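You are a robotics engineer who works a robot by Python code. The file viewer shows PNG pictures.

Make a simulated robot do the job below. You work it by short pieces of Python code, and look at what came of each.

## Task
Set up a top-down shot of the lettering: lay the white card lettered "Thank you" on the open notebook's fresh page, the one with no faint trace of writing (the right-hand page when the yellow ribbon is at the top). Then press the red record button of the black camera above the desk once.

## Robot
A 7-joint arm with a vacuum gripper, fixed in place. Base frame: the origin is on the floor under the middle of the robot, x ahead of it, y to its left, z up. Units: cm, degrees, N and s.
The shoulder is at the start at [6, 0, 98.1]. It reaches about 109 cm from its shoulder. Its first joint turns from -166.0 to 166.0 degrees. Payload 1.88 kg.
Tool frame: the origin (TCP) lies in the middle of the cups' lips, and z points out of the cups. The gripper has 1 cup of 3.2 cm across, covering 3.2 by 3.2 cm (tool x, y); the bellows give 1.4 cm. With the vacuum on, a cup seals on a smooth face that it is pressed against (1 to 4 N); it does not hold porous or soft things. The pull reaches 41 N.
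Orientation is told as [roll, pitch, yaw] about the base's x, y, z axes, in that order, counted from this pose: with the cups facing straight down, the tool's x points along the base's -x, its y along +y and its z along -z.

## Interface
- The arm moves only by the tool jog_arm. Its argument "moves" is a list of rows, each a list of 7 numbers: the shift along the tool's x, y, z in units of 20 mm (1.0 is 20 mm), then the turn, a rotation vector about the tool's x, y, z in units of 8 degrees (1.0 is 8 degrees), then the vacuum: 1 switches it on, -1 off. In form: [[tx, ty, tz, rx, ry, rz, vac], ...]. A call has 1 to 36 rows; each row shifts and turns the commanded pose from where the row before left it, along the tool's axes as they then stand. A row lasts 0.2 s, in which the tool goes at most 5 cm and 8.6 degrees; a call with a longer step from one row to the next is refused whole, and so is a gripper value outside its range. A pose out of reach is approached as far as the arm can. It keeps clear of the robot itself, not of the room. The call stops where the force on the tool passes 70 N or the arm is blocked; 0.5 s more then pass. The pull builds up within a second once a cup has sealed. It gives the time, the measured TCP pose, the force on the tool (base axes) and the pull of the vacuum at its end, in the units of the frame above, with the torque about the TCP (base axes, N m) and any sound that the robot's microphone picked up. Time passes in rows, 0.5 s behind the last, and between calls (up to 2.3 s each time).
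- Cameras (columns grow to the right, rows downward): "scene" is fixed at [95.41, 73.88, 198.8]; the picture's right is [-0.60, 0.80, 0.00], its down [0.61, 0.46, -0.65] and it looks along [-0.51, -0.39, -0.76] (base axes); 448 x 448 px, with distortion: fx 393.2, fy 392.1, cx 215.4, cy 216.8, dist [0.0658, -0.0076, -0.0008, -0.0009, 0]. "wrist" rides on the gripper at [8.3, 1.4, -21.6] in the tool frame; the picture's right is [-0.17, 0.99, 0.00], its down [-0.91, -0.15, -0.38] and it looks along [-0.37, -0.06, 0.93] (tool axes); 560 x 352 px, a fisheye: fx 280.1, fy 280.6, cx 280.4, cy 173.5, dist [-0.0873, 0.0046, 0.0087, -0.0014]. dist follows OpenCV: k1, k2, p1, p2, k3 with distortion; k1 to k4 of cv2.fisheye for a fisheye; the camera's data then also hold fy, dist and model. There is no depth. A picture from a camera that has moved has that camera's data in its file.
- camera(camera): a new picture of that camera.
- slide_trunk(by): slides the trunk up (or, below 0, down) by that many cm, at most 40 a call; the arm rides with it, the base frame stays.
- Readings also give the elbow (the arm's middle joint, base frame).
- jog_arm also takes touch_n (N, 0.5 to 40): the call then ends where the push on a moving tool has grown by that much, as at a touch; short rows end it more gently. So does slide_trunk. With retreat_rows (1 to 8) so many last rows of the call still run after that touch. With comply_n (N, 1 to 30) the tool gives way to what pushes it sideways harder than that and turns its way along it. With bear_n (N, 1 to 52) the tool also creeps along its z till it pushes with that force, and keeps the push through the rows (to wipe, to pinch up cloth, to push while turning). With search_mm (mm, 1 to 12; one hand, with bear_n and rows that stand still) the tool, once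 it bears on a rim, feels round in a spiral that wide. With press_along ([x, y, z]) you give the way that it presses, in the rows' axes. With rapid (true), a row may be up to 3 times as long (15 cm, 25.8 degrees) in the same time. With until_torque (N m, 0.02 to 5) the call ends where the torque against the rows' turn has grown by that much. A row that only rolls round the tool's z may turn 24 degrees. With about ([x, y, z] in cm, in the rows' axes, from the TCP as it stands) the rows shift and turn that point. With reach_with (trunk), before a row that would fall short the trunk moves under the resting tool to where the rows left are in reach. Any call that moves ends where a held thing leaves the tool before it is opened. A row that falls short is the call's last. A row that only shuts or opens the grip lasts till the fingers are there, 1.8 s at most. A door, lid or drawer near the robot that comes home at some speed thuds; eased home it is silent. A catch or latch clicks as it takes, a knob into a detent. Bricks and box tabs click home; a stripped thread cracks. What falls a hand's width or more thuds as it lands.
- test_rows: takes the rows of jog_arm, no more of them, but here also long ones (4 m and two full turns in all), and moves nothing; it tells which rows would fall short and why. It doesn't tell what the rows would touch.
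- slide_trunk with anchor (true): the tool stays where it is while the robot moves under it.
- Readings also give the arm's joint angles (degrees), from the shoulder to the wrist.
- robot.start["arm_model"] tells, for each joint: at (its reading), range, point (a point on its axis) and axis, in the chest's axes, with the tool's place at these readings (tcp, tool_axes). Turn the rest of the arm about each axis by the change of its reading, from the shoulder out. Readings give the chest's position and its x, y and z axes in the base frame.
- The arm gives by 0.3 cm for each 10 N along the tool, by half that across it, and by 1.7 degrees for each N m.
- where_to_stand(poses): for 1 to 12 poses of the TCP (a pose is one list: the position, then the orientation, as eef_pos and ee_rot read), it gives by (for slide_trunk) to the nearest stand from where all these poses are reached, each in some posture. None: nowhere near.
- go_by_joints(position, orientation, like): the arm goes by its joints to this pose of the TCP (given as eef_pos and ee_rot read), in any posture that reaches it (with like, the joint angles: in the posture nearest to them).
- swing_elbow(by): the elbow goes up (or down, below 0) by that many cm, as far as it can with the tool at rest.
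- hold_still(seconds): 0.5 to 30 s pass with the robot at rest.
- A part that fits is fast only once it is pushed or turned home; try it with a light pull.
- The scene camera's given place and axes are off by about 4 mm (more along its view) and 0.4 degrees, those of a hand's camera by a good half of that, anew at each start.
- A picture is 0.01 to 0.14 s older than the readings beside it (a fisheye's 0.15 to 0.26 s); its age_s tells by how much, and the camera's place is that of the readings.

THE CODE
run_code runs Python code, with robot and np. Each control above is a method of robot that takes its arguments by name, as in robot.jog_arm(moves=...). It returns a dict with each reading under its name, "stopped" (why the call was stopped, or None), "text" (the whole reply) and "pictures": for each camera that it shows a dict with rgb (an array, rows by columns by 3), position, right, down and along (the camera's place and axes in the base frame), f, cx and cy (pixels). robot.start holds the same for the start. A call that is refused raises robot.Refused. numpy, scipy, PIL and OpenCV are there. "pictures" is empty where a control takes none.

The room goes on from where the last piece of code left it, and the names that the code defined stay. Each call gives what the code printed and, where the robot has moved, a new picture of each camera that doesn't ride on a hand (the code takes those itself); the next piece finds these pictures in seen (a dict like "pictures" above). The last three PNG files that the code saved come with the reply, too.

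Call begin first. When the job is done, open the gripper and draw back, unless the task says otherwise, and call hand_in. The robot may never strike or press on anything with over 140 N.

Request:
begin()

```text
The code runs in /workdir/runs/start0.
time_s: 0.0
eef_pos: [37.9, 6.53, 127.91]
ee_rot: [0.0, 0.0, 0.0]
ft_force: [0.2, -0.5, 0.5]
wrist_torque: [-0.02, 0.02, 0.01]
pull: 0.1
joint angles: [-11.4, 0.1, -11.6, 75.4, -67.7, 156.9, -56.3]
elbow: [5.97, -0.15, 138.29]
trunk travel left (down, up): [-42.4, 16.6]
chest position: [0.01, -0.01, 98.03]
chest axes: [[1.0, 0.0, 0.0], [0.0, 1.0, -0.0004], [0.0, 0.0004, 1.0]]
at 0 s; pictures: scene
```

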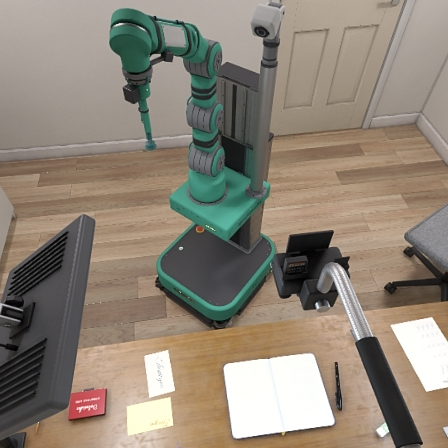

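```python
from PIL import Image
import cv2
print(robot.start.keys())
print(robot.start['text'] if 'text' in robot.start else '')
print(robot.start['arm_model'])
s=robot.camera(camera='scene'); w=robot.camera(camera='wrist')
S=s['pictures']['scene']; W=w['pictures']['wrist']
print({k:v for k,v in S.items() if k!='rgb'});print({k:v for k,v in W.items() if k!='rgb'})
Image.fromarray(S['rgb']).resize((1344,1344),Image.LANCZOS).save('s.png')
Image.fromarray(W['rgb']).resize((1120,704),Image.LANCZOS).save('w.png')
```

```text
dict_keys(['stopped', 'text', 'time_s', 'eef_pos', 'ee_rot', 'ft_force', 'wrist_torque', 'pull', 'joint angles', 'elbow', 'trunk travel left (down, up)', 'chest position', 'chest axes', 'pictures', 'arm_model'])
time_s: 0.0
eef_pos: [37.9, 6.53, 127.91]
ee_rot: [0.0, 0.0, 0.0]
ft_force: [0.2, -0.5, 0.5]
wrist_torque: [-0.02, 0.02, 0.01]
pull: 0.1
joint angles: [-11.4, 0.1, -11.6, 75.4, -67.7, 156.9, -56.3]
elbow: [5.97, -0.15, 138.29]
trunk travel left (down, up): [-42.4, 16.6]
chest position: [0.01, -0.01, 98.03]
chest axes: [[1.0, 0.0, 0.0], [0.0, 1.0, -0.0004], [0.0, 0.0004, 1.0]]
{'at': [-11.38, 0.08, -11.57, 75.37, -67.72, 156.89, -56.33], 'range': [[-164.0, 164.0], [-84.0, 118.0], [-26.0, 95.0], [2.0, 147.0], [-164.0, 164.0], [-164.0, 164.0], [-172.0, 172.0]], 'point': [[6.0, -0.04, -17.24], [6.0, -0.04, 0.06], [6.03, -0.05, 19.89], [5.95, -0.07, 40.1], [15.02, 1.75, 49.04], [37.92, 6.36, 60.49], [37.92, 6.37, 53.49]], 'axis': [[0.0, 0.0004, -1.0], [-0.1974, 0.9803, 0.0004], [-0.1974, 0.9803, 0.0004], [-0.1974, 0.9803, 0.0004], [0.8803, 0.1771, 0.4402], [0.7212, 0.4803, -0.4991], [0.0005, 0.0013, -1.0]], 'slides': [False, False, False, False, False, False, False], 'tcp': [37.93, 6.4, 29.89], 'tool_axes': [[-1.0, 0.0006, -0.0005], [0.0006, 1.0, 0.0013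], [0.0005, 0.0013, -1.0]]}
{'position': array([ 95.41,  73.88, 198.8 ]), 'right': array([-0.6025,  0.7981,  0.    ]), 'down': array([ 0.6099,  0.4604, -0.6451]), 'along': array([-0.5148, -0.3886, -0.7641]), 'f': 393.2, 'cx': 215.4, 'cy': 216.8, 'fy': 392.1, 'dist': array([ 0.0658, -0.0076, -0.0008, -0.0009,  0.    ]), 'model': 'radial', 'age_s': 0.084}
{'position': array([ 29.61,   7.83, 149.34]), 'right': array([ 1.672e-01,  9.859e-01, -1.000e-04]), 'down': array([ 0.9144, -0.155 ,  0.374 ]), 'along': array([ 0.3687, -0.0626, -0.9274]), 'f': 280.1, 'cx': 280.4, 'cy': 173.5, 'fy': 280.6, 'dist': array([-0.0873,  0.0046,  0.0087, -0.0014]), 'model': 'fisheye', 'age_s': 0.242}
at 0 s; pictures: s.png, w.png
```

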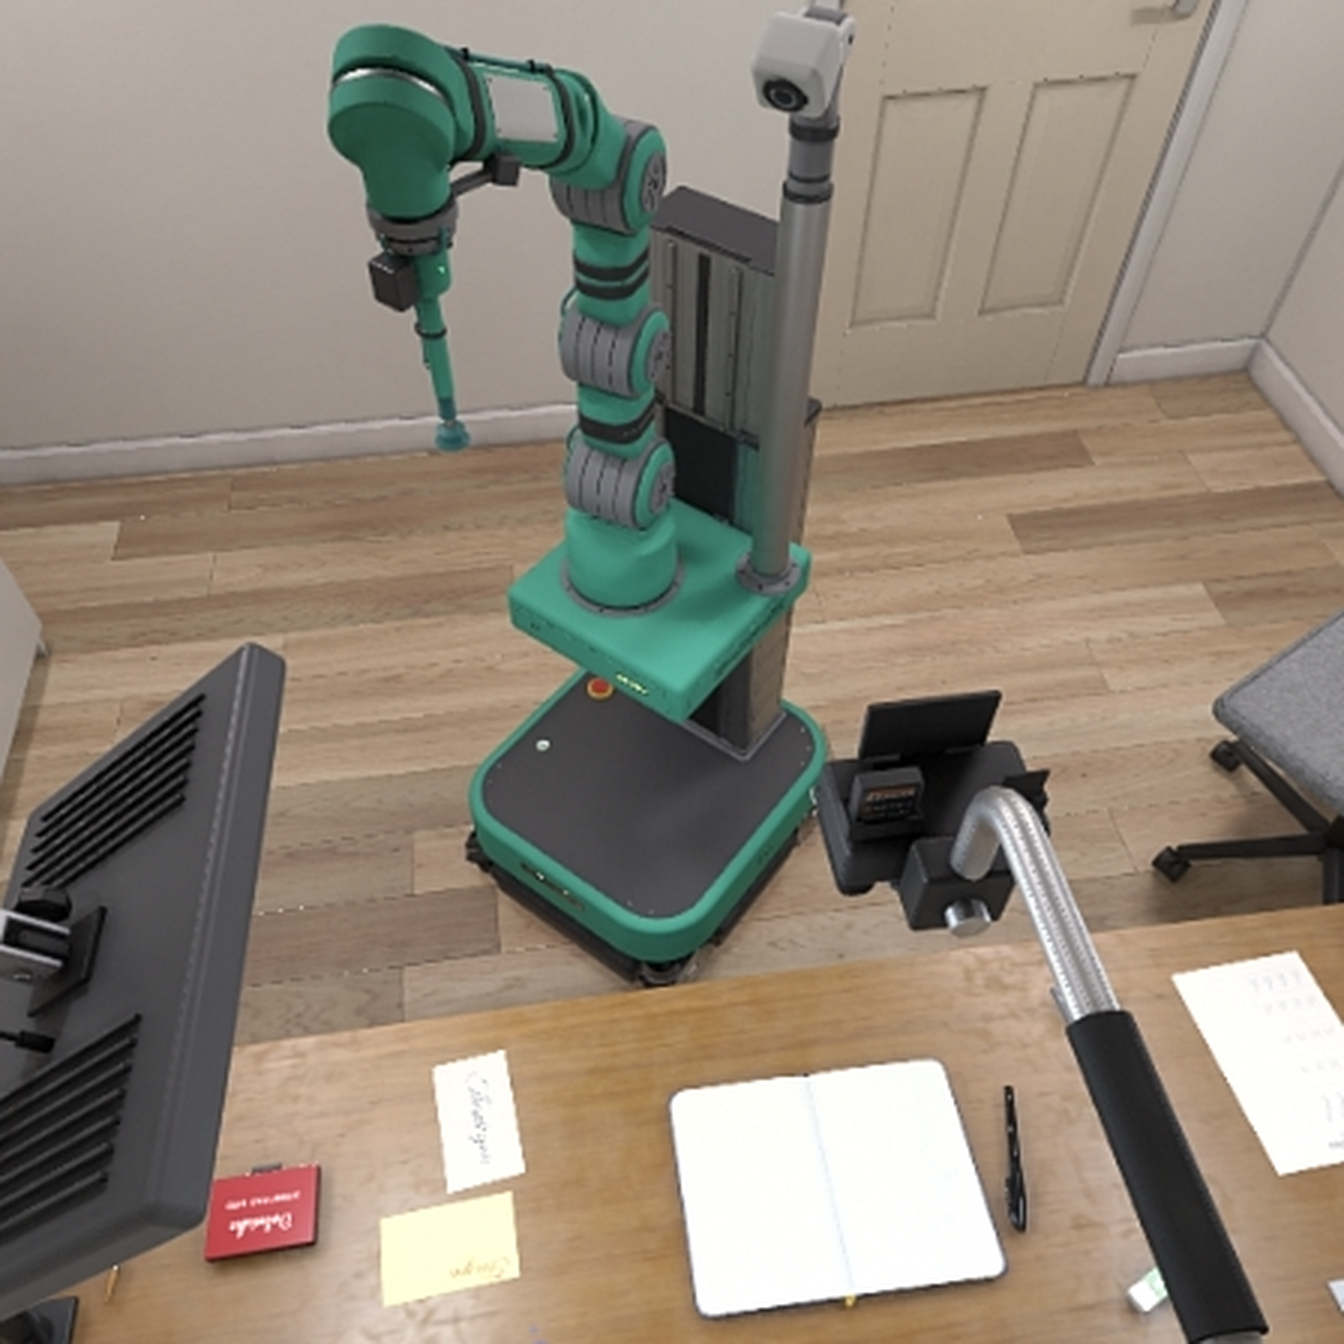

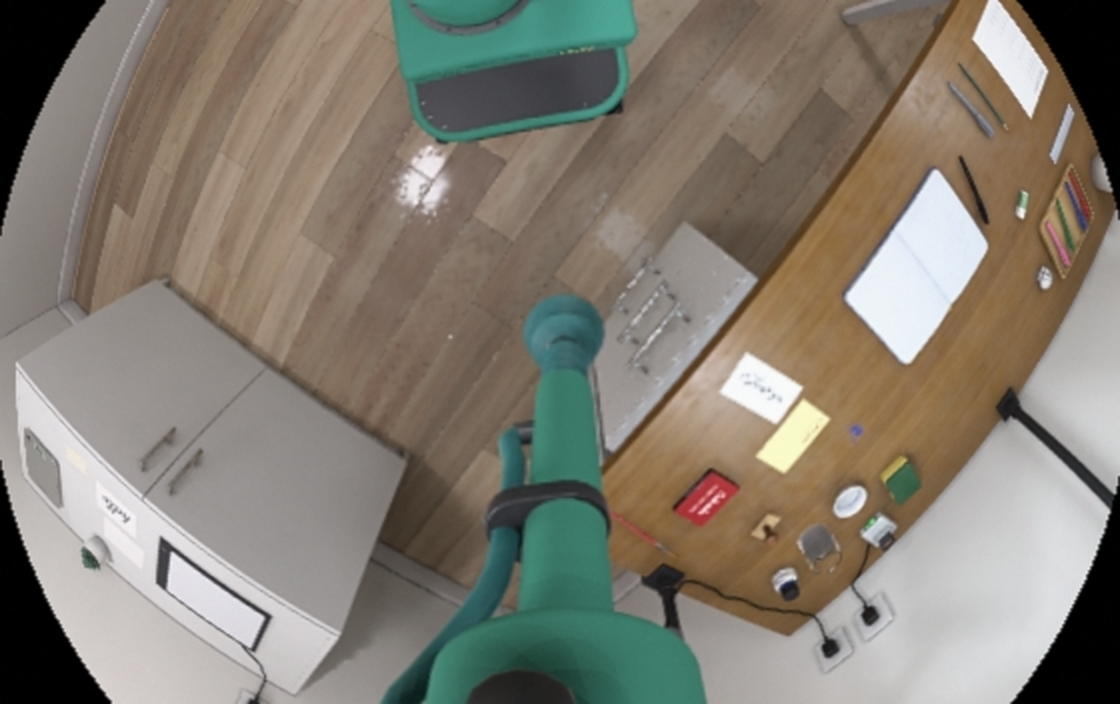

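```python
from scipy.spatial.transform import Rotation as Rot
def Kof(P): return np.array([[P['f'],0,P['cx']],[0,P['fy'],P['cy']],[0,0,1.]])
def Rof(P): return np.array([P['right'],P['down'],P['along']],float)
def ray(P,u,v):
    pt=np.array([[[u,v]]],float)
    if P['model']=='fisheye':
        n=cv2.fisheye.undistortPoints(pt,Kof(P),np.array(P['dist'],float))[0,0]
    else:
        n=cv2.undistortPoints(pt,Kof(P),np.array(P['dist'],float))[0,0]
    d=Rof(P).T@np.array([n[0],n[1],1.]); return np.array(P['position'],float),d/np.linalg.norm(d)
def proj(P,X):
    X=np.atleast_2d(np.array(X,float)); c=(X-P['position'])@Rof(P).T
    if P['model']=='fisheye':
        r=np.hypot(c[:,0],c[:,1]); th=np.arctan2(r,c[:,2]); k=P['dist']
        td=th*(1+k[0]*th**2+k[1]*th**4+k[2]*th**6+k[3]*th**8); s=td/np.maximum(r,1e-9)
        return np.c_[P['f']*c[:,0]*s+P['cx'],P['fy']*c[:,1]*s+P['cy']]
    return cv2.projectPoints(c,np.zeros(3),np.zeros(3),Kof(P),np.array(P['dist'],float))[0][:,0]
def onz(P,u,v,z):
    o,d=ray(P,u,v); return o+d*(z-o[2])/d[2]
def tri(obs):
    A=np.zeros((3,3));b=np.zeros(3);rs=[ray(*o) for o in obs]
    for o,d in rs:
        M=np.eye(3)-np.outer(d,d);A+=M;b+=M@o
    X=np.linalg.solve(A,b)
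    return X,[round(float(np.linalg.norm(np.cross(X-o,d))),2) for o,d in rs]
np.set_printoptions(precision=2,suppress=True)
S0,W0=S,W
def t2(a,b): return tri([(S0,(a[0]+.5)/3-.5,(a[1]+.5)/3-.5),(W0,(b[0]+.5)/2-.5,(b[1]+.5)/2-.5)])
for n,a,b in [('card1',(433,1067),(720,391)),('card2',(504,1050),(747,352)),('card3',(525,1172),(803,388)),('card4',(448,1192),(775,423)),
 ('nb1',(670,1092),(843,297)),('nb2',(942,1058),(935,166)),('nb3',(1008,1275),(990,245)),('nb4',(700,1317),(907,366)),('rib',(850,1300),(950,311)),('red',(262,1212),(706,497))]:
    print(n,*t2(a,b))
def ortho(P,z,x0,x1,y0,y1,ppc=10):
    # picture: up=+x, left=+y
    xs=np.arange(x1,x0,-1/ppc); ys=np.arange(y1,y0,-1/ppc)
    Y,X=np.meshgrid(ys,xs); uv=proj(P,np.c_[X.ravel(),Y.ravel(),np.full(X.size,z)]).reshape(X.shape+(2,)).astype(np.float32)
    return cv2.remap(P['rgb'],uv[...,0],uv[...,1],cv2.INTER_CUBIC)
Image.fromarray(S0['rgb'][215:335,255:375]).resize((1080,1080),Image.BICUBIC).save('a.png')
Image.fromarray(S0['rgb'][340:440,110:210]).resize((1000,1000),Image.BICUBIC).save('b.png')
```

```text
card1 [71.12 26.41 73.  ] [0.41, 0.41]
card2 [65.25 31.22 72.89] [0.43, 0.43]
card3 [73.33 41.21 73.11] [0.51, 0.51]
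card4 [79.22 36.2  72.75] [0.48, 0.48]
nb1 [58.37 48.37 73.62] [0.45, 0.45]
nb2 [37.89 69.44 73.64] [0.35, 0.35]
nb3 [52.6  83.96 74.05] [0.18, 0.18]
nb4 [73.1  62.86 74.02] [0.28, 0.28]
rib [63.8  73.03 74.25] [0.55, 0.55]
red [91.28 23.22 73.74] [0.39, 0.39]
at 0 s; pictures: a.png, b.png
```

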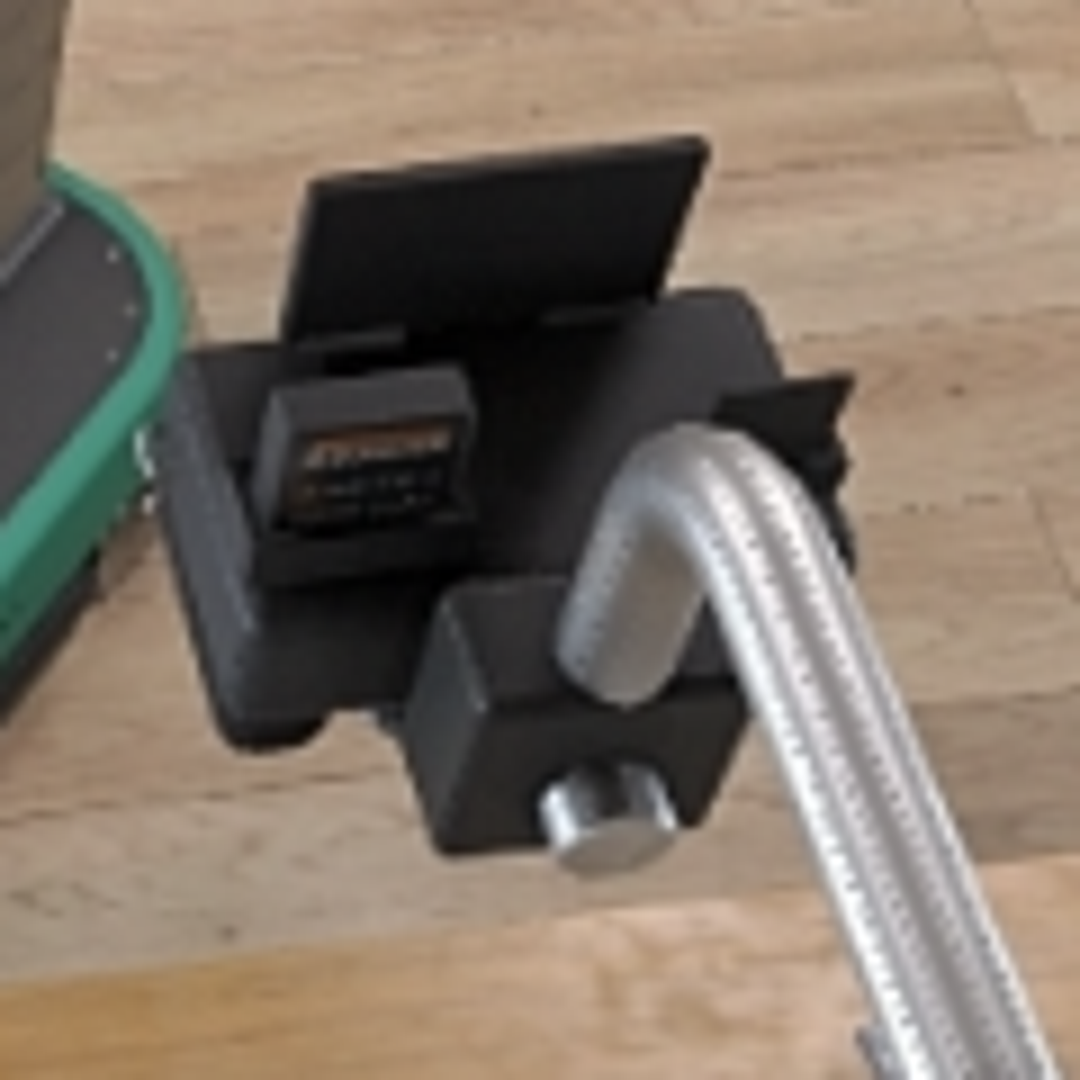

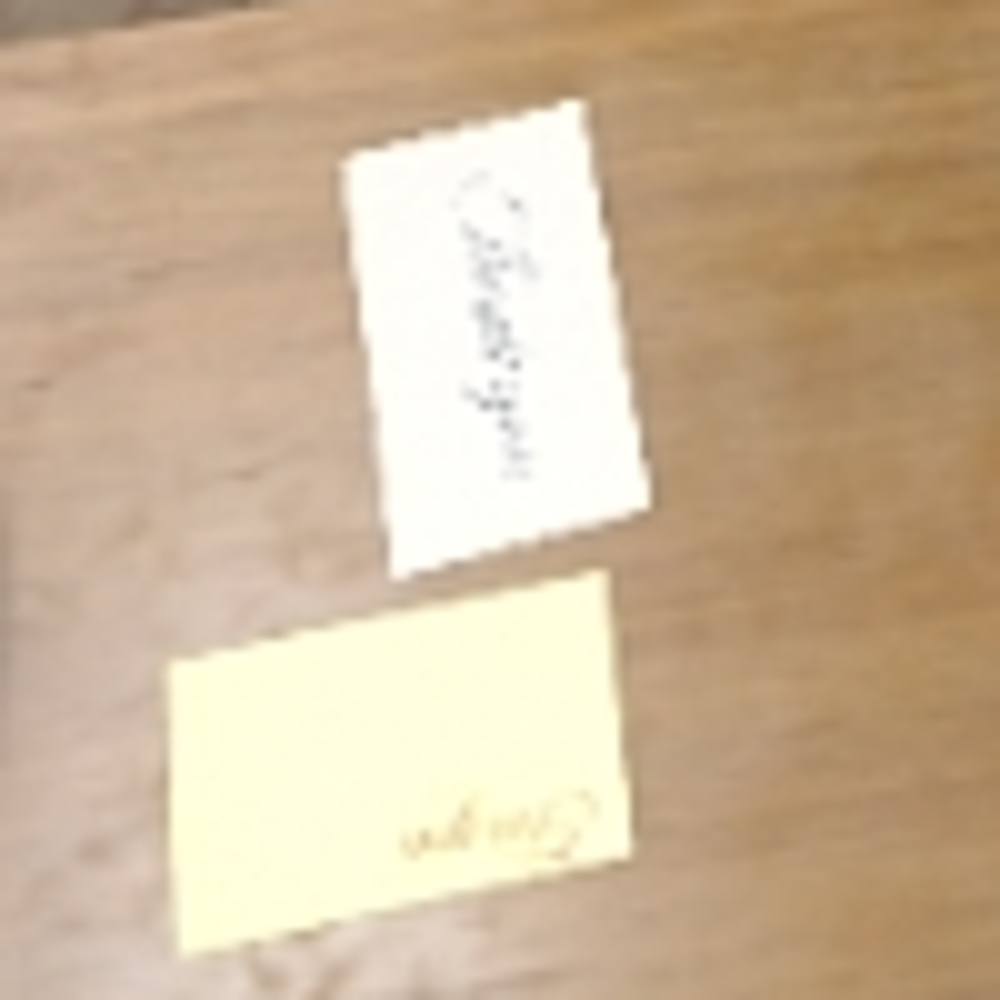

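```python
R0=np.diag([-1.,1,-1])
def Rm(rpy): return Rot.from_euler('xyz',rpy,degrees=True).as_matrix()@R0
def rpy(R): return Rot.from_matrix(R@R0.T).as_euler('xyz',degrees=True)
state=dict(r=robot.start,vac=-1)
def cur():
    r=state['r']; return np.array(r['eef_pos'],float),Rm(r['ee_rot'])
def rows_to(p,R,step=3.0,ang=6.0,start=None,vac=None):
    p0,Ra=start if start is not None else cur()
    if vac is None: vac=state['vac']
    p=np.array(p,float); rv=Rot.from_matrix(Ra.T@R).as_rotvec()
    n=int(max(1,np.ceil(np.linalg.norm(p-p0)/step),np.ceil(np.degrees(np.linalg.norm(rv))/ang)))
    rows=[];Rc=Ra
    for i in range(n):
        d=Rc.T@((p-p0)/n)
        rows.append([float(x) for x in d/2]+[float(x) for x in np.degrees(rv/n)/8]+[vac])
        Rc=Rc@Rot.from_rotvec(rv/n).as_matrix()
    return rows
def jog(rows,show=True,**k):
    r=robot.jog_arm(moves=rows,**k); state['r']=r
    if show: print(r['text'])
    return r
def go(p,R=None,step=3.0,ang=6.0,show=True,**k):
    if R is None: R=cur()[1]
    return jog(rows_to(p,R,step,ang),show=show,**k)
def test(p,R):
    print(robot.test_rows(moves=rows_to(p,R,4,8))['text'])
def wpic(name='w.png',sc=2,rot=False):
    P=robot.camera(camera='wrist')['pictures']['wrist']
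    Image.fromarray(P['rgb']).resize((560*sc,352*sc),Image.LANCZOS).save(name); return P
for z in (110,120,130,140): print(z,onz(S0,310,270,z),onz(S0,85,217,z),onz(S0,65,410,z))
test([38,12,128],Rm([0,-30,45]))
test([42,16,130],Rm([0,-45,45]))
```

```text
110 [ 35.25  59.79 110.  ] [ 58.68  -1.73 110.  ] [ 95.75  35.48 110.  ]
120 [ 42.02  61.37 120.  ] [ 62.82   6.78 120.  ] [ 95.71  39.8  120.  ]
130 [ 48.8   62.96 130.  ] [ 66.95  15.3  130.  ] [ 95.67  44.13 130.  ]
140 [ 55.57  64.55 140.  ] [ 71.09  23.81 140.  ] [ 95.63  48.45 140.  ]
every row is in reach
every row is in reach
at 0 s; pictures: scene
```

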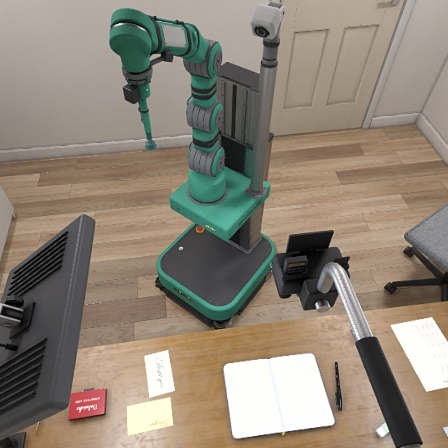

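```python
go([38,12,128],Rm([0,-35,45]))
W1=wpic()
```

```text
time_s: 2.6
eef_pos: [38.04, 11.9, 127.99]
ee_rot: [-0.1, -35.2, 45.1]
ft_force: [0.2, 0.0, -0.1]
wrist_torque: [-0.01, -0.03, -0.03]
pull: 0.0
joint angles: [1.6, -22.4, -9.5, 100.5, -7.6, 103.6, -75.2]
elbow: [-8.57, 0.22, 135.59]
joints allow a turn about the tool's z of: [240.0, -90.0]
trunk travel left (down, up): [-42.4, 16.6]
chest position: [-0.02, -0.01, 98.03]
chest axes: [[1.0, 0.0, 0.0004], [0.0, 1.0, -0.0004], [-0.0004, 0.0004, 1.0]]
at 3 s; pictures: scene, w.png
```

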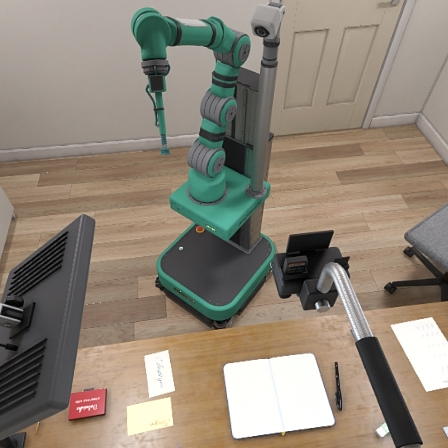

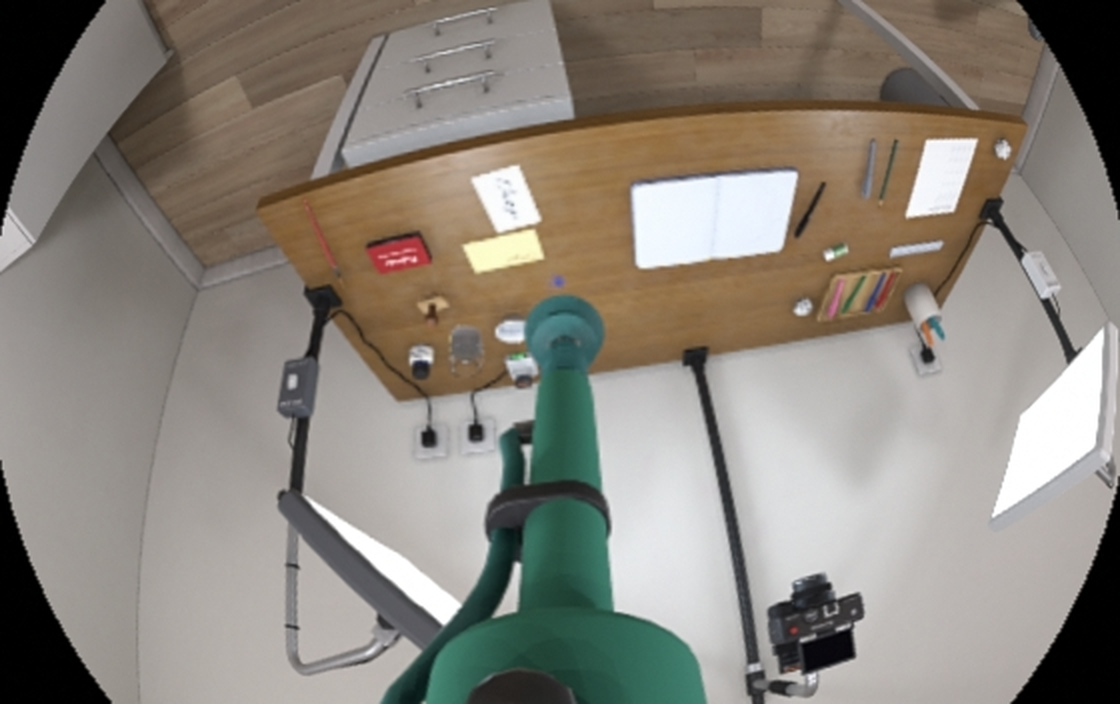

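```python
def virt(P,target,fov=40,size=900,up=(0,0,1)):
    o=np.array(P['position'],float); a=np.array(target,float)-o; a/=np.linalg.norm(a)
    r=np.cross(a,up); r/=np.linalg.norm(r); d=np.cross(a,r)
    f=size/2/np.tan(np.radians(fov/2))
    u,v=np.meshgrid(np.arange(size),np.arange(size)); c=(size-1)/2
    X=o+a*f+(u.ravel()-c)[:,None]*r+(v.ravel()-c)[:,None]*d
    uv=proj(P,X).reshape(size,size,2).astype(np.float32)
    return dict(rgb=cv2.remap(P['rgb'],uv[...,0],uv[...,1],cv2.INTER_CUBIC),position=o,right=r,down=d,along=a,f=f,fy=f,cx=c,cy=c,dist=np.zeros(5),model='radial')
def sv(P,name,gam=1):
    a=P['rgb'] if isinstance(P,dict) else P
    Image.fromarray((255*(a/255.)**gam).astype(np.uint8)).save(name)
print(tri([(S0,(1000+.5)/3-.5,(691+.5)/3-.5),(W1,857/2,657/2)]),tri([(S0,(868+.5)/3-.5,(705+.5)/3-.5),(W1,804/2,673/2)]))
print(tri([(S0,(255+.5)/3-.5,(645+.5)/3-.5),(W1,285/2,497/2)]))
test([40,22,135],Rm([0,-62,55]))
```

```text
(array([ 51.63,  65.18, 148.15]), [0.28, 0.28]) (array([ 56.72,  59.93, 147.96]), [0.23, 0.23])
(array([ 65.2 ,   8.24, 126.47]), [2.72, 2.72])
every row is in reach
at 3 s; pictures: scene
```

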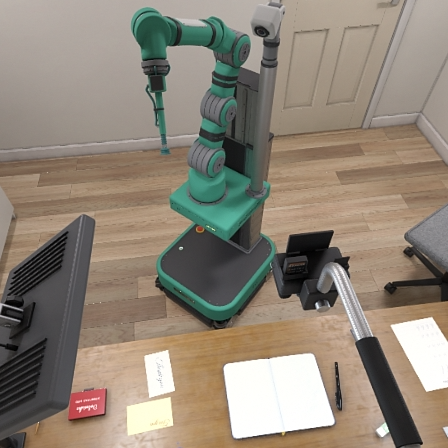

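```python
go([38,24,135],Rm([0,-62,55]))
W2=wpic()
V2=virt(W2,[55,62,141],30);sv(V2,'a.png',.7)
```

```text
time_s: 4.0
eef_pos: [37.92, 19.69, 132.18]
ee_rot: [0.6, -51.5, 50.5]
ft_force: [-0.8, 0.9, 0.0]
wrist_torque: [-0.02, -0.03, 0.07]
pull: 0.0
joint angles: [-2.9, -27.1, -8.5, 105.0, 11.4, 88.8, -72.1]
elbow: [-11.7, -1.04, 134.12]
joints allow a turn about the tool's z of: [240.0, -100.0]
trunk travel left (down, up): [-42.4, 16.6]
chest position: [-0.04, -0.01, 98.03]
chest axes: [[1.0, 0.0, 0.0005], [0.0, 1.0, -0.0004], [-0.0005, 0.0004, 1.0]]
stops so far: 1
stopped in row 5: the arm was blocked (arm near the robot's body); the commanded pose is now the measured one
at 4 s; pictures: scene, w.png, a.png
```

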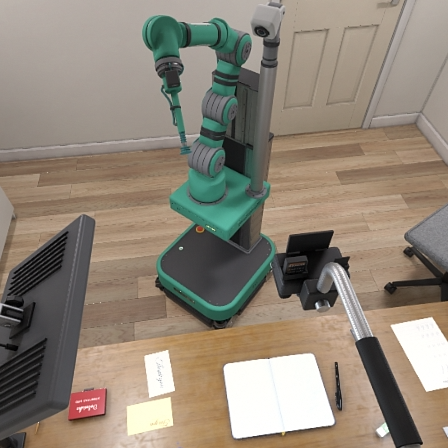

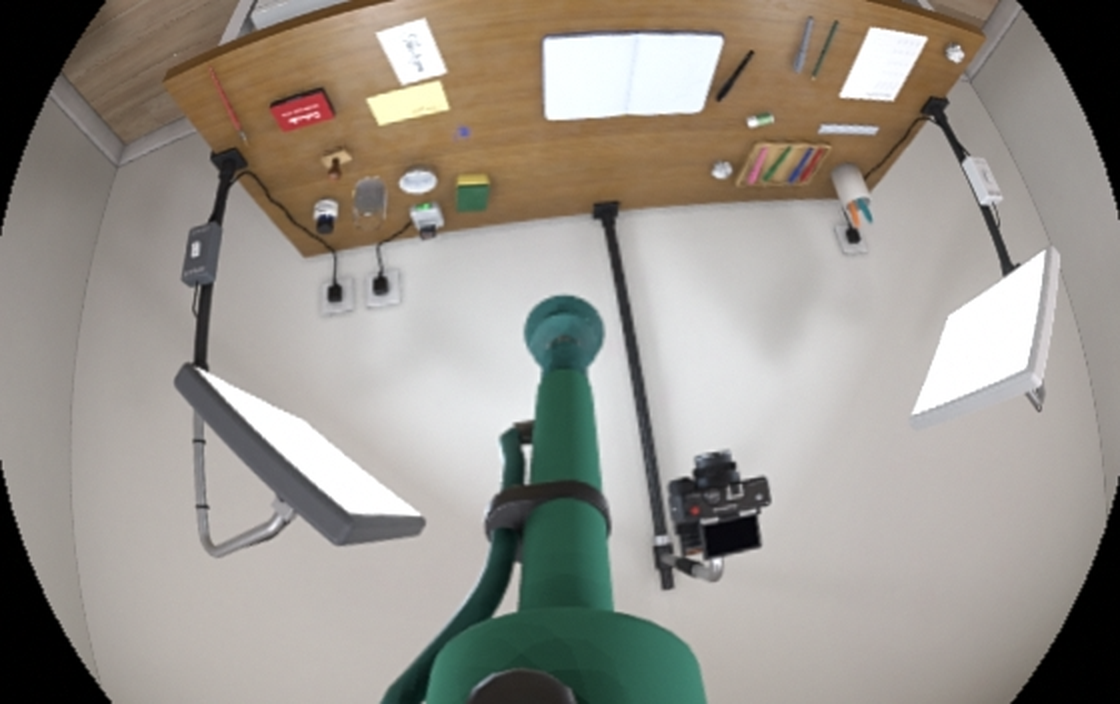

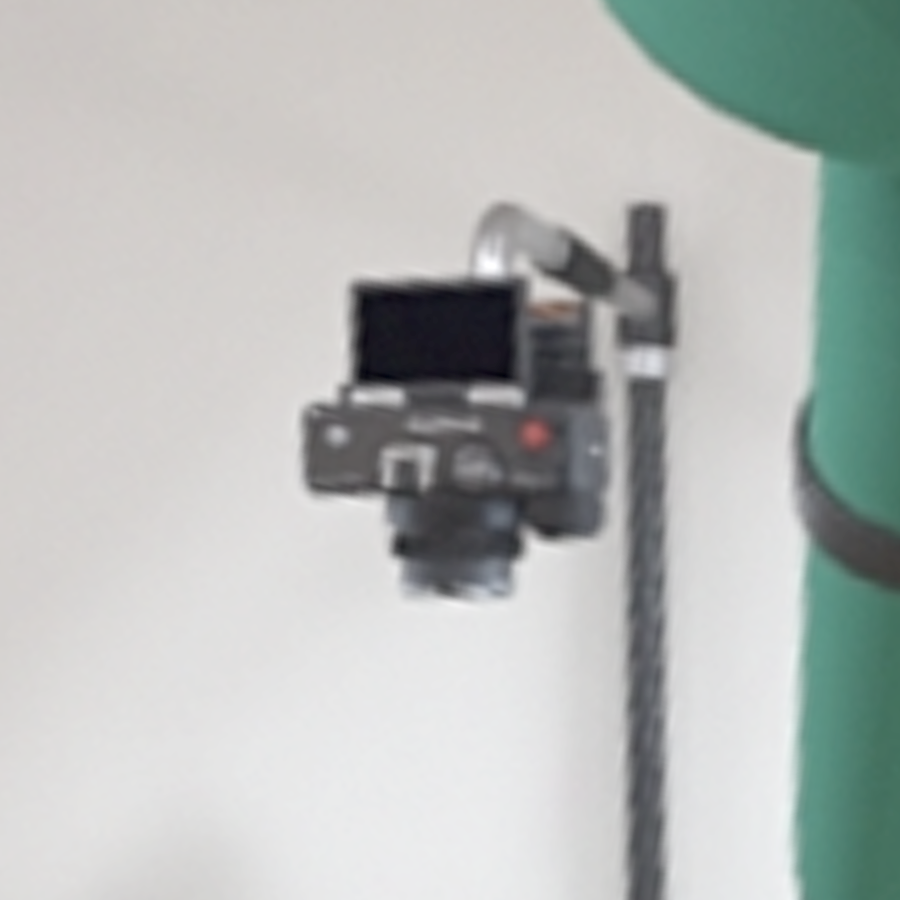

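```python
def s3(u,v): return (S0,(u+.5)/3-.5,(v+.5)/3-.5)
def w2(P,u,v): return (P,(u+.5)/2-.5,(v+.5)/2-.5)
print('lamp top near',tri([s3(250,645),w2(W2,335,545)]),tri([s3(283,660),w2(W2,352,516)]))
print('lamp top far',tri([s3(205,1225),w2(W2,426,520)]),tri([s3(165,1225),w2(W2,420,535)]))
print('lamp low near',tri([s3(28,820),w2(W2,176,380),w2(W1,279,507)]))
print('button',tri([w2(W1,793,630),w2(W2,694,510)]))
print('screen',tri([s3(1000,691),w2(W1,857,657),w2(W2,762,546)]),tri([s3(868,705),w2(W1,804,673),w2(W2,705,559)]))
for p in ([72.2,33.8,73],[60.6,60.9,74]):
  for yaw in (0,45,90):
    print(p,yaw,robot.where_to_stand(poses=[p+[0,0,yaw]])['text'])
```

```text
lamp top near (array([ 71.08,  22.66, 140.3 ]), [0.52, 0.52]) (array([ 69.64,  23.82, 137.89]), [0.13, 0.13])
lamp top far (array([ 95.38,  47.53, 138.23]), [0.3, 0.3]) (array([ 96.48,  46.9 , 140.42]), [0.42, 0.42])
lamp low near (array([ 84.98,   8.44, 123.18]), [0.36, 0.32, 0.45])
button (array([ 54.69,  55.11, 141.6 ]), [0.25, 0.25])
screen (array([ 51.73,  65.12, 147.99]), [0.09, 0.38, 0.29]) (array([ 56.83,  59.84, 147.82]), [0.05, 0.34, 0.29])
[72.2, 33.8, 73] 0 by: 0.0
[72.2, 33.8, 73] 45 by: 0.0
[72.2, 33.8, 73] 90 by: 0.0
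[60.6, 60.9, 74] 0 by: None
[60.6, 60.9, 74] 45 by: None
[60.6, 60.9, 74] 90 by: None
at 4 s; pictures: scene
```

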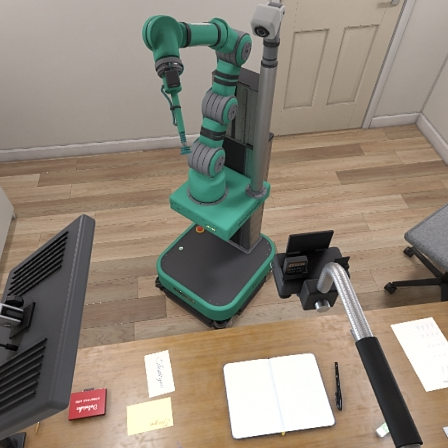

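```python
r1=rows_to([42,20,120],Rm([0,0,45]))
r2=rows_to([48,28,92],Rm([0,0,45]),start=(np.array([42,20,120.]),Rm([0,0,45])))
print(robot.test_rows(moves=r1+r2)['text'])
jog(r1+r2)
W3=wpic()
```

```text
every row is in reach
time_s: 9.0
eef_pos: [48.06, 27.93, 92.26]
ee_rot: [0.1, 0.1, 45.0]
ft_force: [0.2, 0.4, -0.8]
wrist_torque: [0.0, -0.01, 0.03]
pull: 0.1
joint angles: [-33.5, 9.4, 11.3, 93.3, -22.0, 78.0, -33.6]
elbow: [17.69, 7.59, 134.88]
joints allow a turn about the tool's z of: [200.0, -130.0]
trunk travel left (down, up): [-42.4, 16.6]
chest position: [0.04, 0.03, 98.03]
chest axes: [[1.0, 0.0, -0.0003], [0.0, 1.0, -0.0008], [0.0003, 0.0008, 1.0]]
stops so far: 1
at 9 s; pictures: scene, w.png
```

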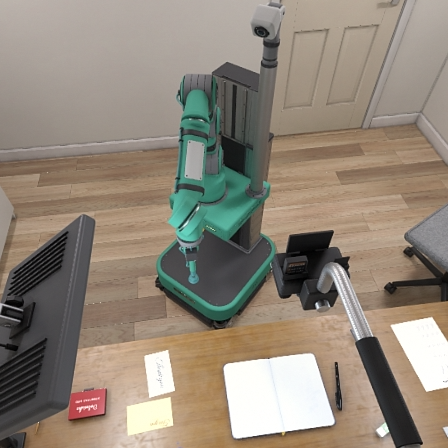

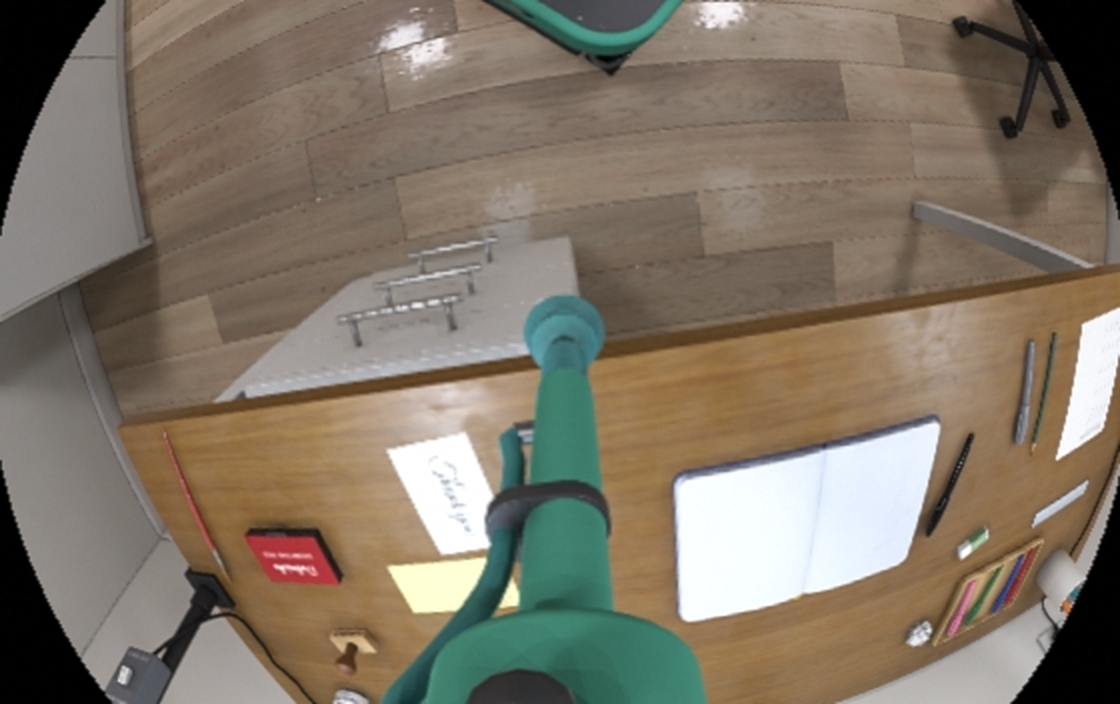

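```python
test([61,47,83],Rm([0,0,45]))
go([61,47,83],Rm([0,0,45]),step=2.5)
W4=wpic()
def ortho2(P,c,z,ang,w,h,ppc=25):
    # picture up = direction ang
    up=np.array([np.cos(np.radians(ang)),np.sin(np.radians(ang))]); rt=np.array([up[1],-up[0]])
    u,v=np.meshgrid((np.arange(w*ppc)+.5)/ppc-w/2,h/2-(np.arange(h*ppc)+.5)/ppc)
    XY=np.array(c)[:2]+u.ravel()[:,None]*rt+v.ravel()[:,None]*up
    uv=proj(P,np.c_[XY,np.full(len(XY),z)]).reshape(u.shape+(2,)).astype(np.float32)
    return cv2.remap(P['rgb'],uv[...,0],uv[...,1],cv2.INTER_CUBIC)
sv(ortho2(W4,[72.2,33.8],73,141,20,14,40),'a.png')
sv(ortho2(W4,[55.5,66.2],74,45,36,28,30),'b.png',4)
```

```text
every row is in reach
time_s: 11.5
eef_pos: [60.91, 46.9, 82.96]
ee_rot: [0.1, 0.1, 45.0]
ft_force: [0.2, 0.6, 0.0]
wrist_torque: [0.04, 0.03, 0.01]
pull: 0.0
joint angles: [-40.4, 52.2, 2.1, 49.0, -27.2, 91.6, -31.8]
elbow: [31.7, 22.13, 118.79]
joints allow a turn about the tool's z of: [200.0, -140.0]
trunk travel left (down, up): [-42.4, 16.6]
chest position: [0.08, 0.14, 97.99]
chest axes: [[1.0, 0.0, -0.0007], [0.0, 1.0, -0.0012], [0.0007, 0.0012, 1.0]]
stops so far: 1
at 11 s; pictures: scene, w.png, a.png, b.png
```

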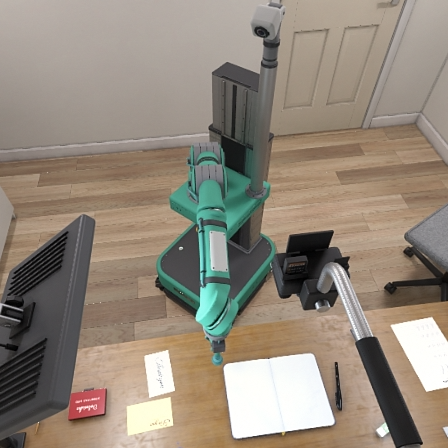

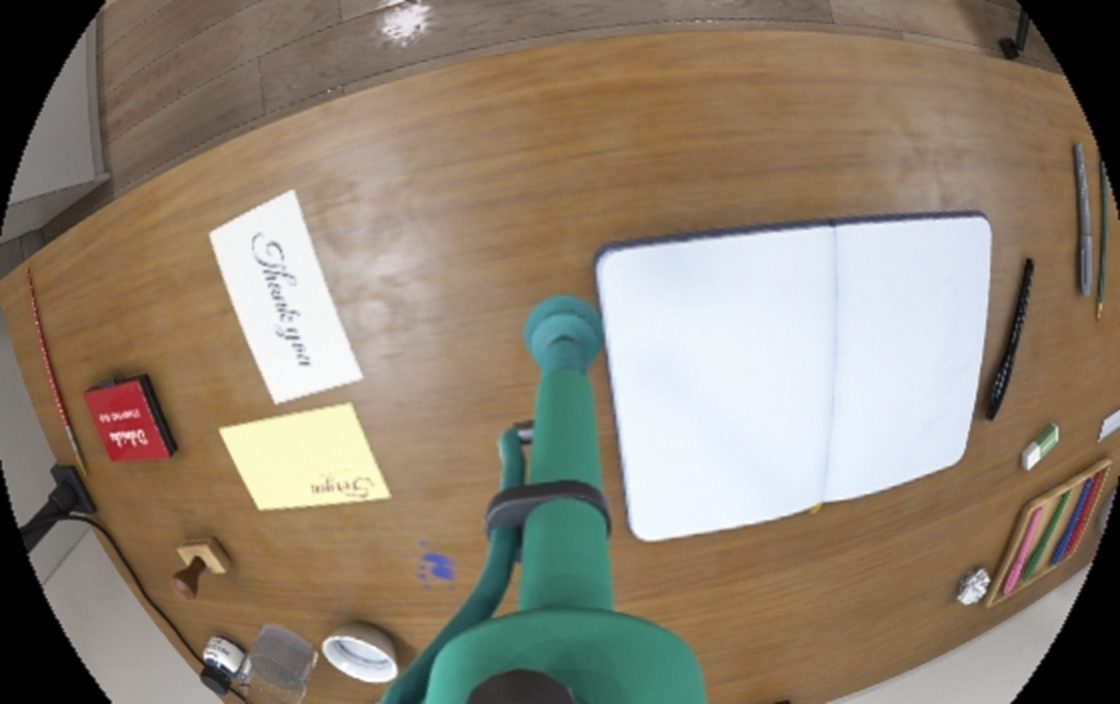

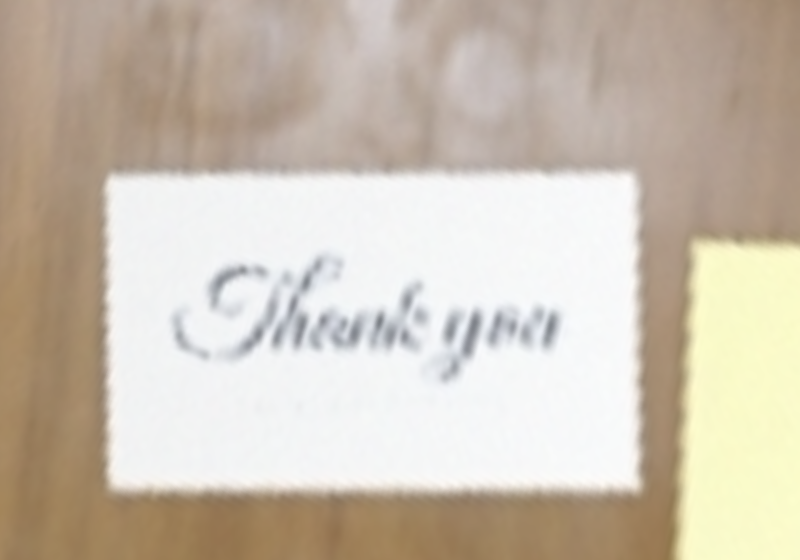

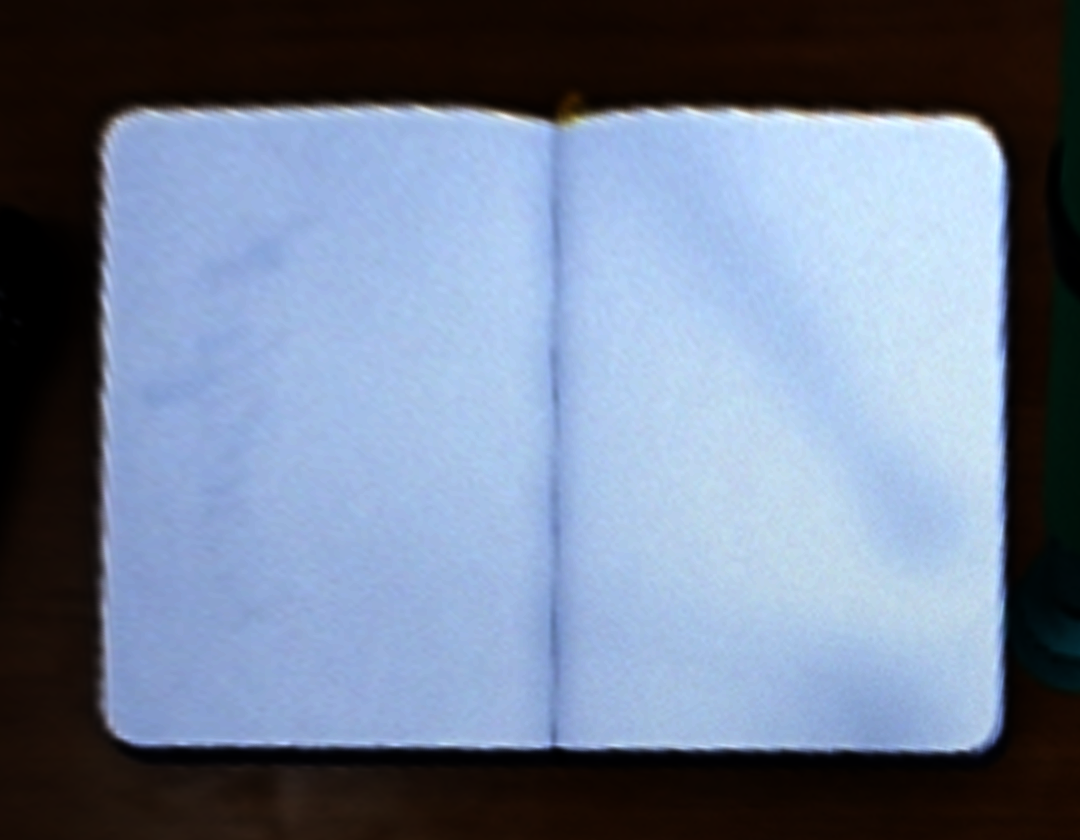

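```python
test([70,36,81],Rm([0,0,105]))
go([70,36,81],Rm([0,0,105]),step=2.5)
robot.hold_still(seconds=0.5)
W5=wpic()
sv(ortho2(W5,[72.2,33.8],73,141,20,14,40),'a.png')
for rad in (76,77,77.5,78,78.5,79):
    a=np.radians(48.3);p=[6+rad*np.cos(a),rad*np.sin(a)]
    print(rad,np.round(p,1),robot.where_to_stand(poses=[[p[0],p[1],74.,0,0,9],[p[0],p[1],77.,0,0,9]])['text'])
```

```text
every row is in reach
time_s: 14.3
eef_pos: [70.1, 36.05, 81.0]
ee_rot: [-0.2, 0.2, 105.0]
ft_force: [-0.7, 0.0, 0.5]
wrist_torque: [0.01, -0.01, 0.02]
pull: 0.0
joint angles: [-29.4, 56.4, 0.0, 47.0, -27.3, 91.2, -102.7]
elbow: [36.7, 17.38, 117.05]
joints allow a turn about the tool's z of: [270.0, -70.0]
trunk travel left (down, up): [-42.4, 16.6]
chest position: [0.11, 0.13, 97.99]
chest axes: [[1.0, 0.0, -0.001], [0.0, 1.0, -0.0011], [0.001, 0.0011, 1.0]]
stops so far: 1
76 [56.6 56.7] by: None
77 [57.2 57.5] by: None
77.5 [57.6 57.9] by: None
78 [57.9 58.2] by: None
78.5 [58.2 58.6] by: None
79 [58.6 59. ] by: None
at 15 s; pictures: scene, w.png, a.png
```

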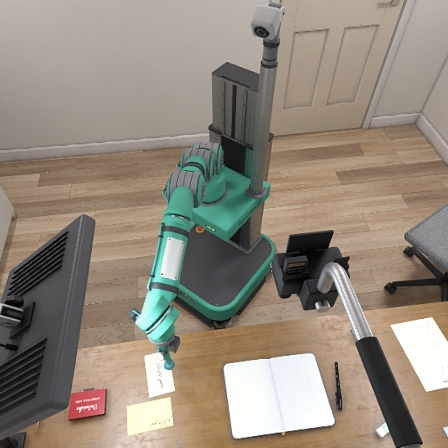

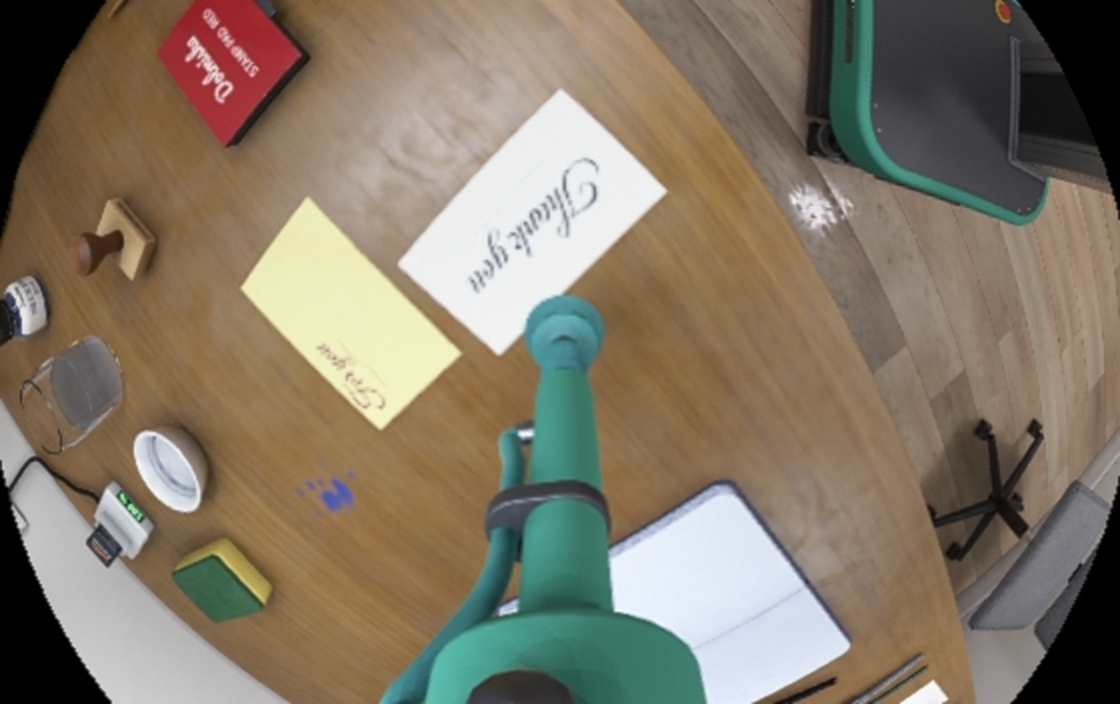

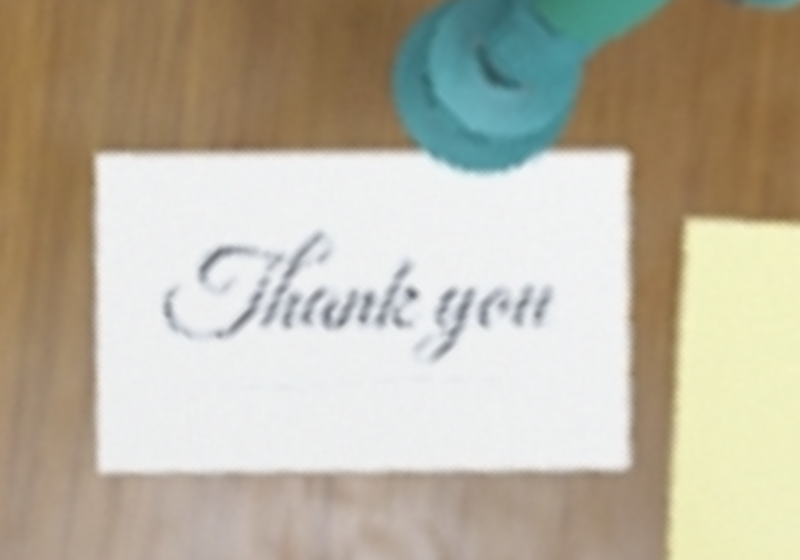

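```python
c4=[(208,235),(294,189),(363,379),(275,404)]
c5=[(561,88),(668,191),(499,356),(397,264)]
s0=[(433,1067),(504,1050),(525,1172),(448,1192)]
w0=[(720,391),(747,352),(803,388),(775,423)]
w1=[(472,177),(519,165),(541,221),(497,232)]
w2_=[(376,33),(426,18),(448,73),(402,85)]
for i in range(4):
    print(tri([w2(W4,*c4[i]),w2(W5,*c5[i])]),tri([w2(W4,*c4[i]),w2(W5,*c5[i]),w2(W0,*w0[i]),w2(W1,*w1[i]),w2(W2,*w2_[i])]),tri([w2(W4,*c4[i]),w2(W5,*c5[i]),s3(*s0[i])]))
for rad in (72,73,74,75,76,77,78,80):
    a=np.radians(48.3);p=[6+rad*np.cos(a),rad*np.sin(a)]
    print(rad,np.round(p,1),robot.where_to_stand(poses=[[p[0],p[1],74.5,0,0,9]])['text']); test([p[0],p[1],74.5],Rm([0,0,9]))
```

```text
(array([71.28, 25.14, 73.78]), [0.21, 0.21]) (array([70.84, 25.59, 74.12]), [0.34, 0.66, 0.25, 0.47, 0.29]) (array([71.14, 25.73, 73.61]), [0.5, 0.77, 1.19])
(array([65.17, 29.96, 73.75]), [0.18, 0.18]) (array([64.91, 30.34, 74.12]), [0.23, 0.58, 0.2, 0.37, 0.35]) (array([65.08, 30.43, 73.01]), [0.69, 0.58, 1.11])
(array([73.3 , 40.08, 73.78]), [0.13, 0.13]) (array([73.07, 40.34, 73.87]), [0.29, 0.41, 0.21, 0.33, 0.37]) (array([73.32, 40.67, 73.  ]), [0.73, 0.34, 0.94])
(array([79.38, 35.23, 73.68]), [0.15, 0.15]) (array([78.95, 35.44, 73.91]), [0.3, 0.47, 0.11, 0.36, 0.3]) (array([79.33, 35.73, 73.26]), [0.61, 0.51, 1.02])
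72 [53.9 53.8] by: 0.0
every row is in reach
73 [54.6 54.5] by: 0.0
every row is in reach
74 [55.2 55.3] by: 0.0
every row is in reach
75 [55.9 56. ] by: None
every row is in reach
76 [56.6 56.7] by: None
every row is in reach
77 [57.2 57.5] by: None
every row is in reach
78 [57.9 58.2] by: None
every row is in reach
80 [59.2 59.7] by: None
would fall short: row 12, 13 (row 12: the arm is stretched; short by 2.1 cm and 7.0 degrees; no clear posture reaches the last pose from here; it does with the tool turned by [12.0, -9.0, 0.0] degrees about the base axes; with reach_with the robot looks for a place from which the rows are in reach)
at 15 s; pictures: scene
```

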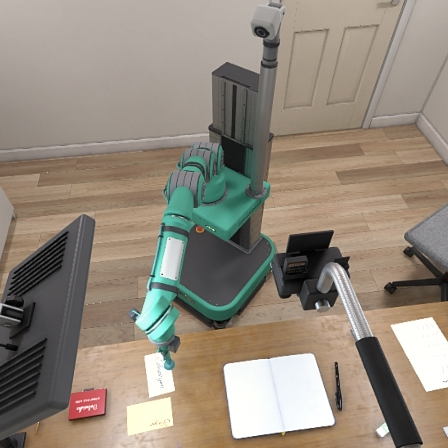

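```python
go([73.2,31.9,76.0],Rm([0,0,105]),step=1.5)
state['r']=robot.hold_still(seconds=0.5)
W6=wpic()
p,R=cur()
im=ortho2(W6,p,73.8,141.3,20,14,40).copy()
cv2.circle(im,(400,280),64,(255,0,0),1);cv2.drawMarker(im,(400,280),(255,0,0));sv(im,'a.png')
print(proj(W6,p))
```

```text
time_s: 16.4
eef_pos: [73.12, 31.85, 75.94]
ee_rot: [0.1, -0.3, 104.8]
ft_force: [0.2, 0.1, 0.3]
wrist_torque: [0.01, -0.02, -0.02]
pull: 0.0
joint angles: [-25.2, 60.5, 1.0, 45.0, -25.3, 87.5, -105.4]
elbow: [39.07, 15.68, 113.68]
joints allow a turn about the tool's z of: [280.0, -60.0]
trunk travel left (down, up): [-42.4, 16.6]
chest position: [0.12, 0.12, 97.99]
chest axes: [[1.0, 0.0, -0.0011], [0.0, 1.0, -0.001], [0.0011, 0.001, 1.0]]
stops so far: 1
[[280.05 171.86]]
at 17 s; pictures: scene, w.png, a.png
```

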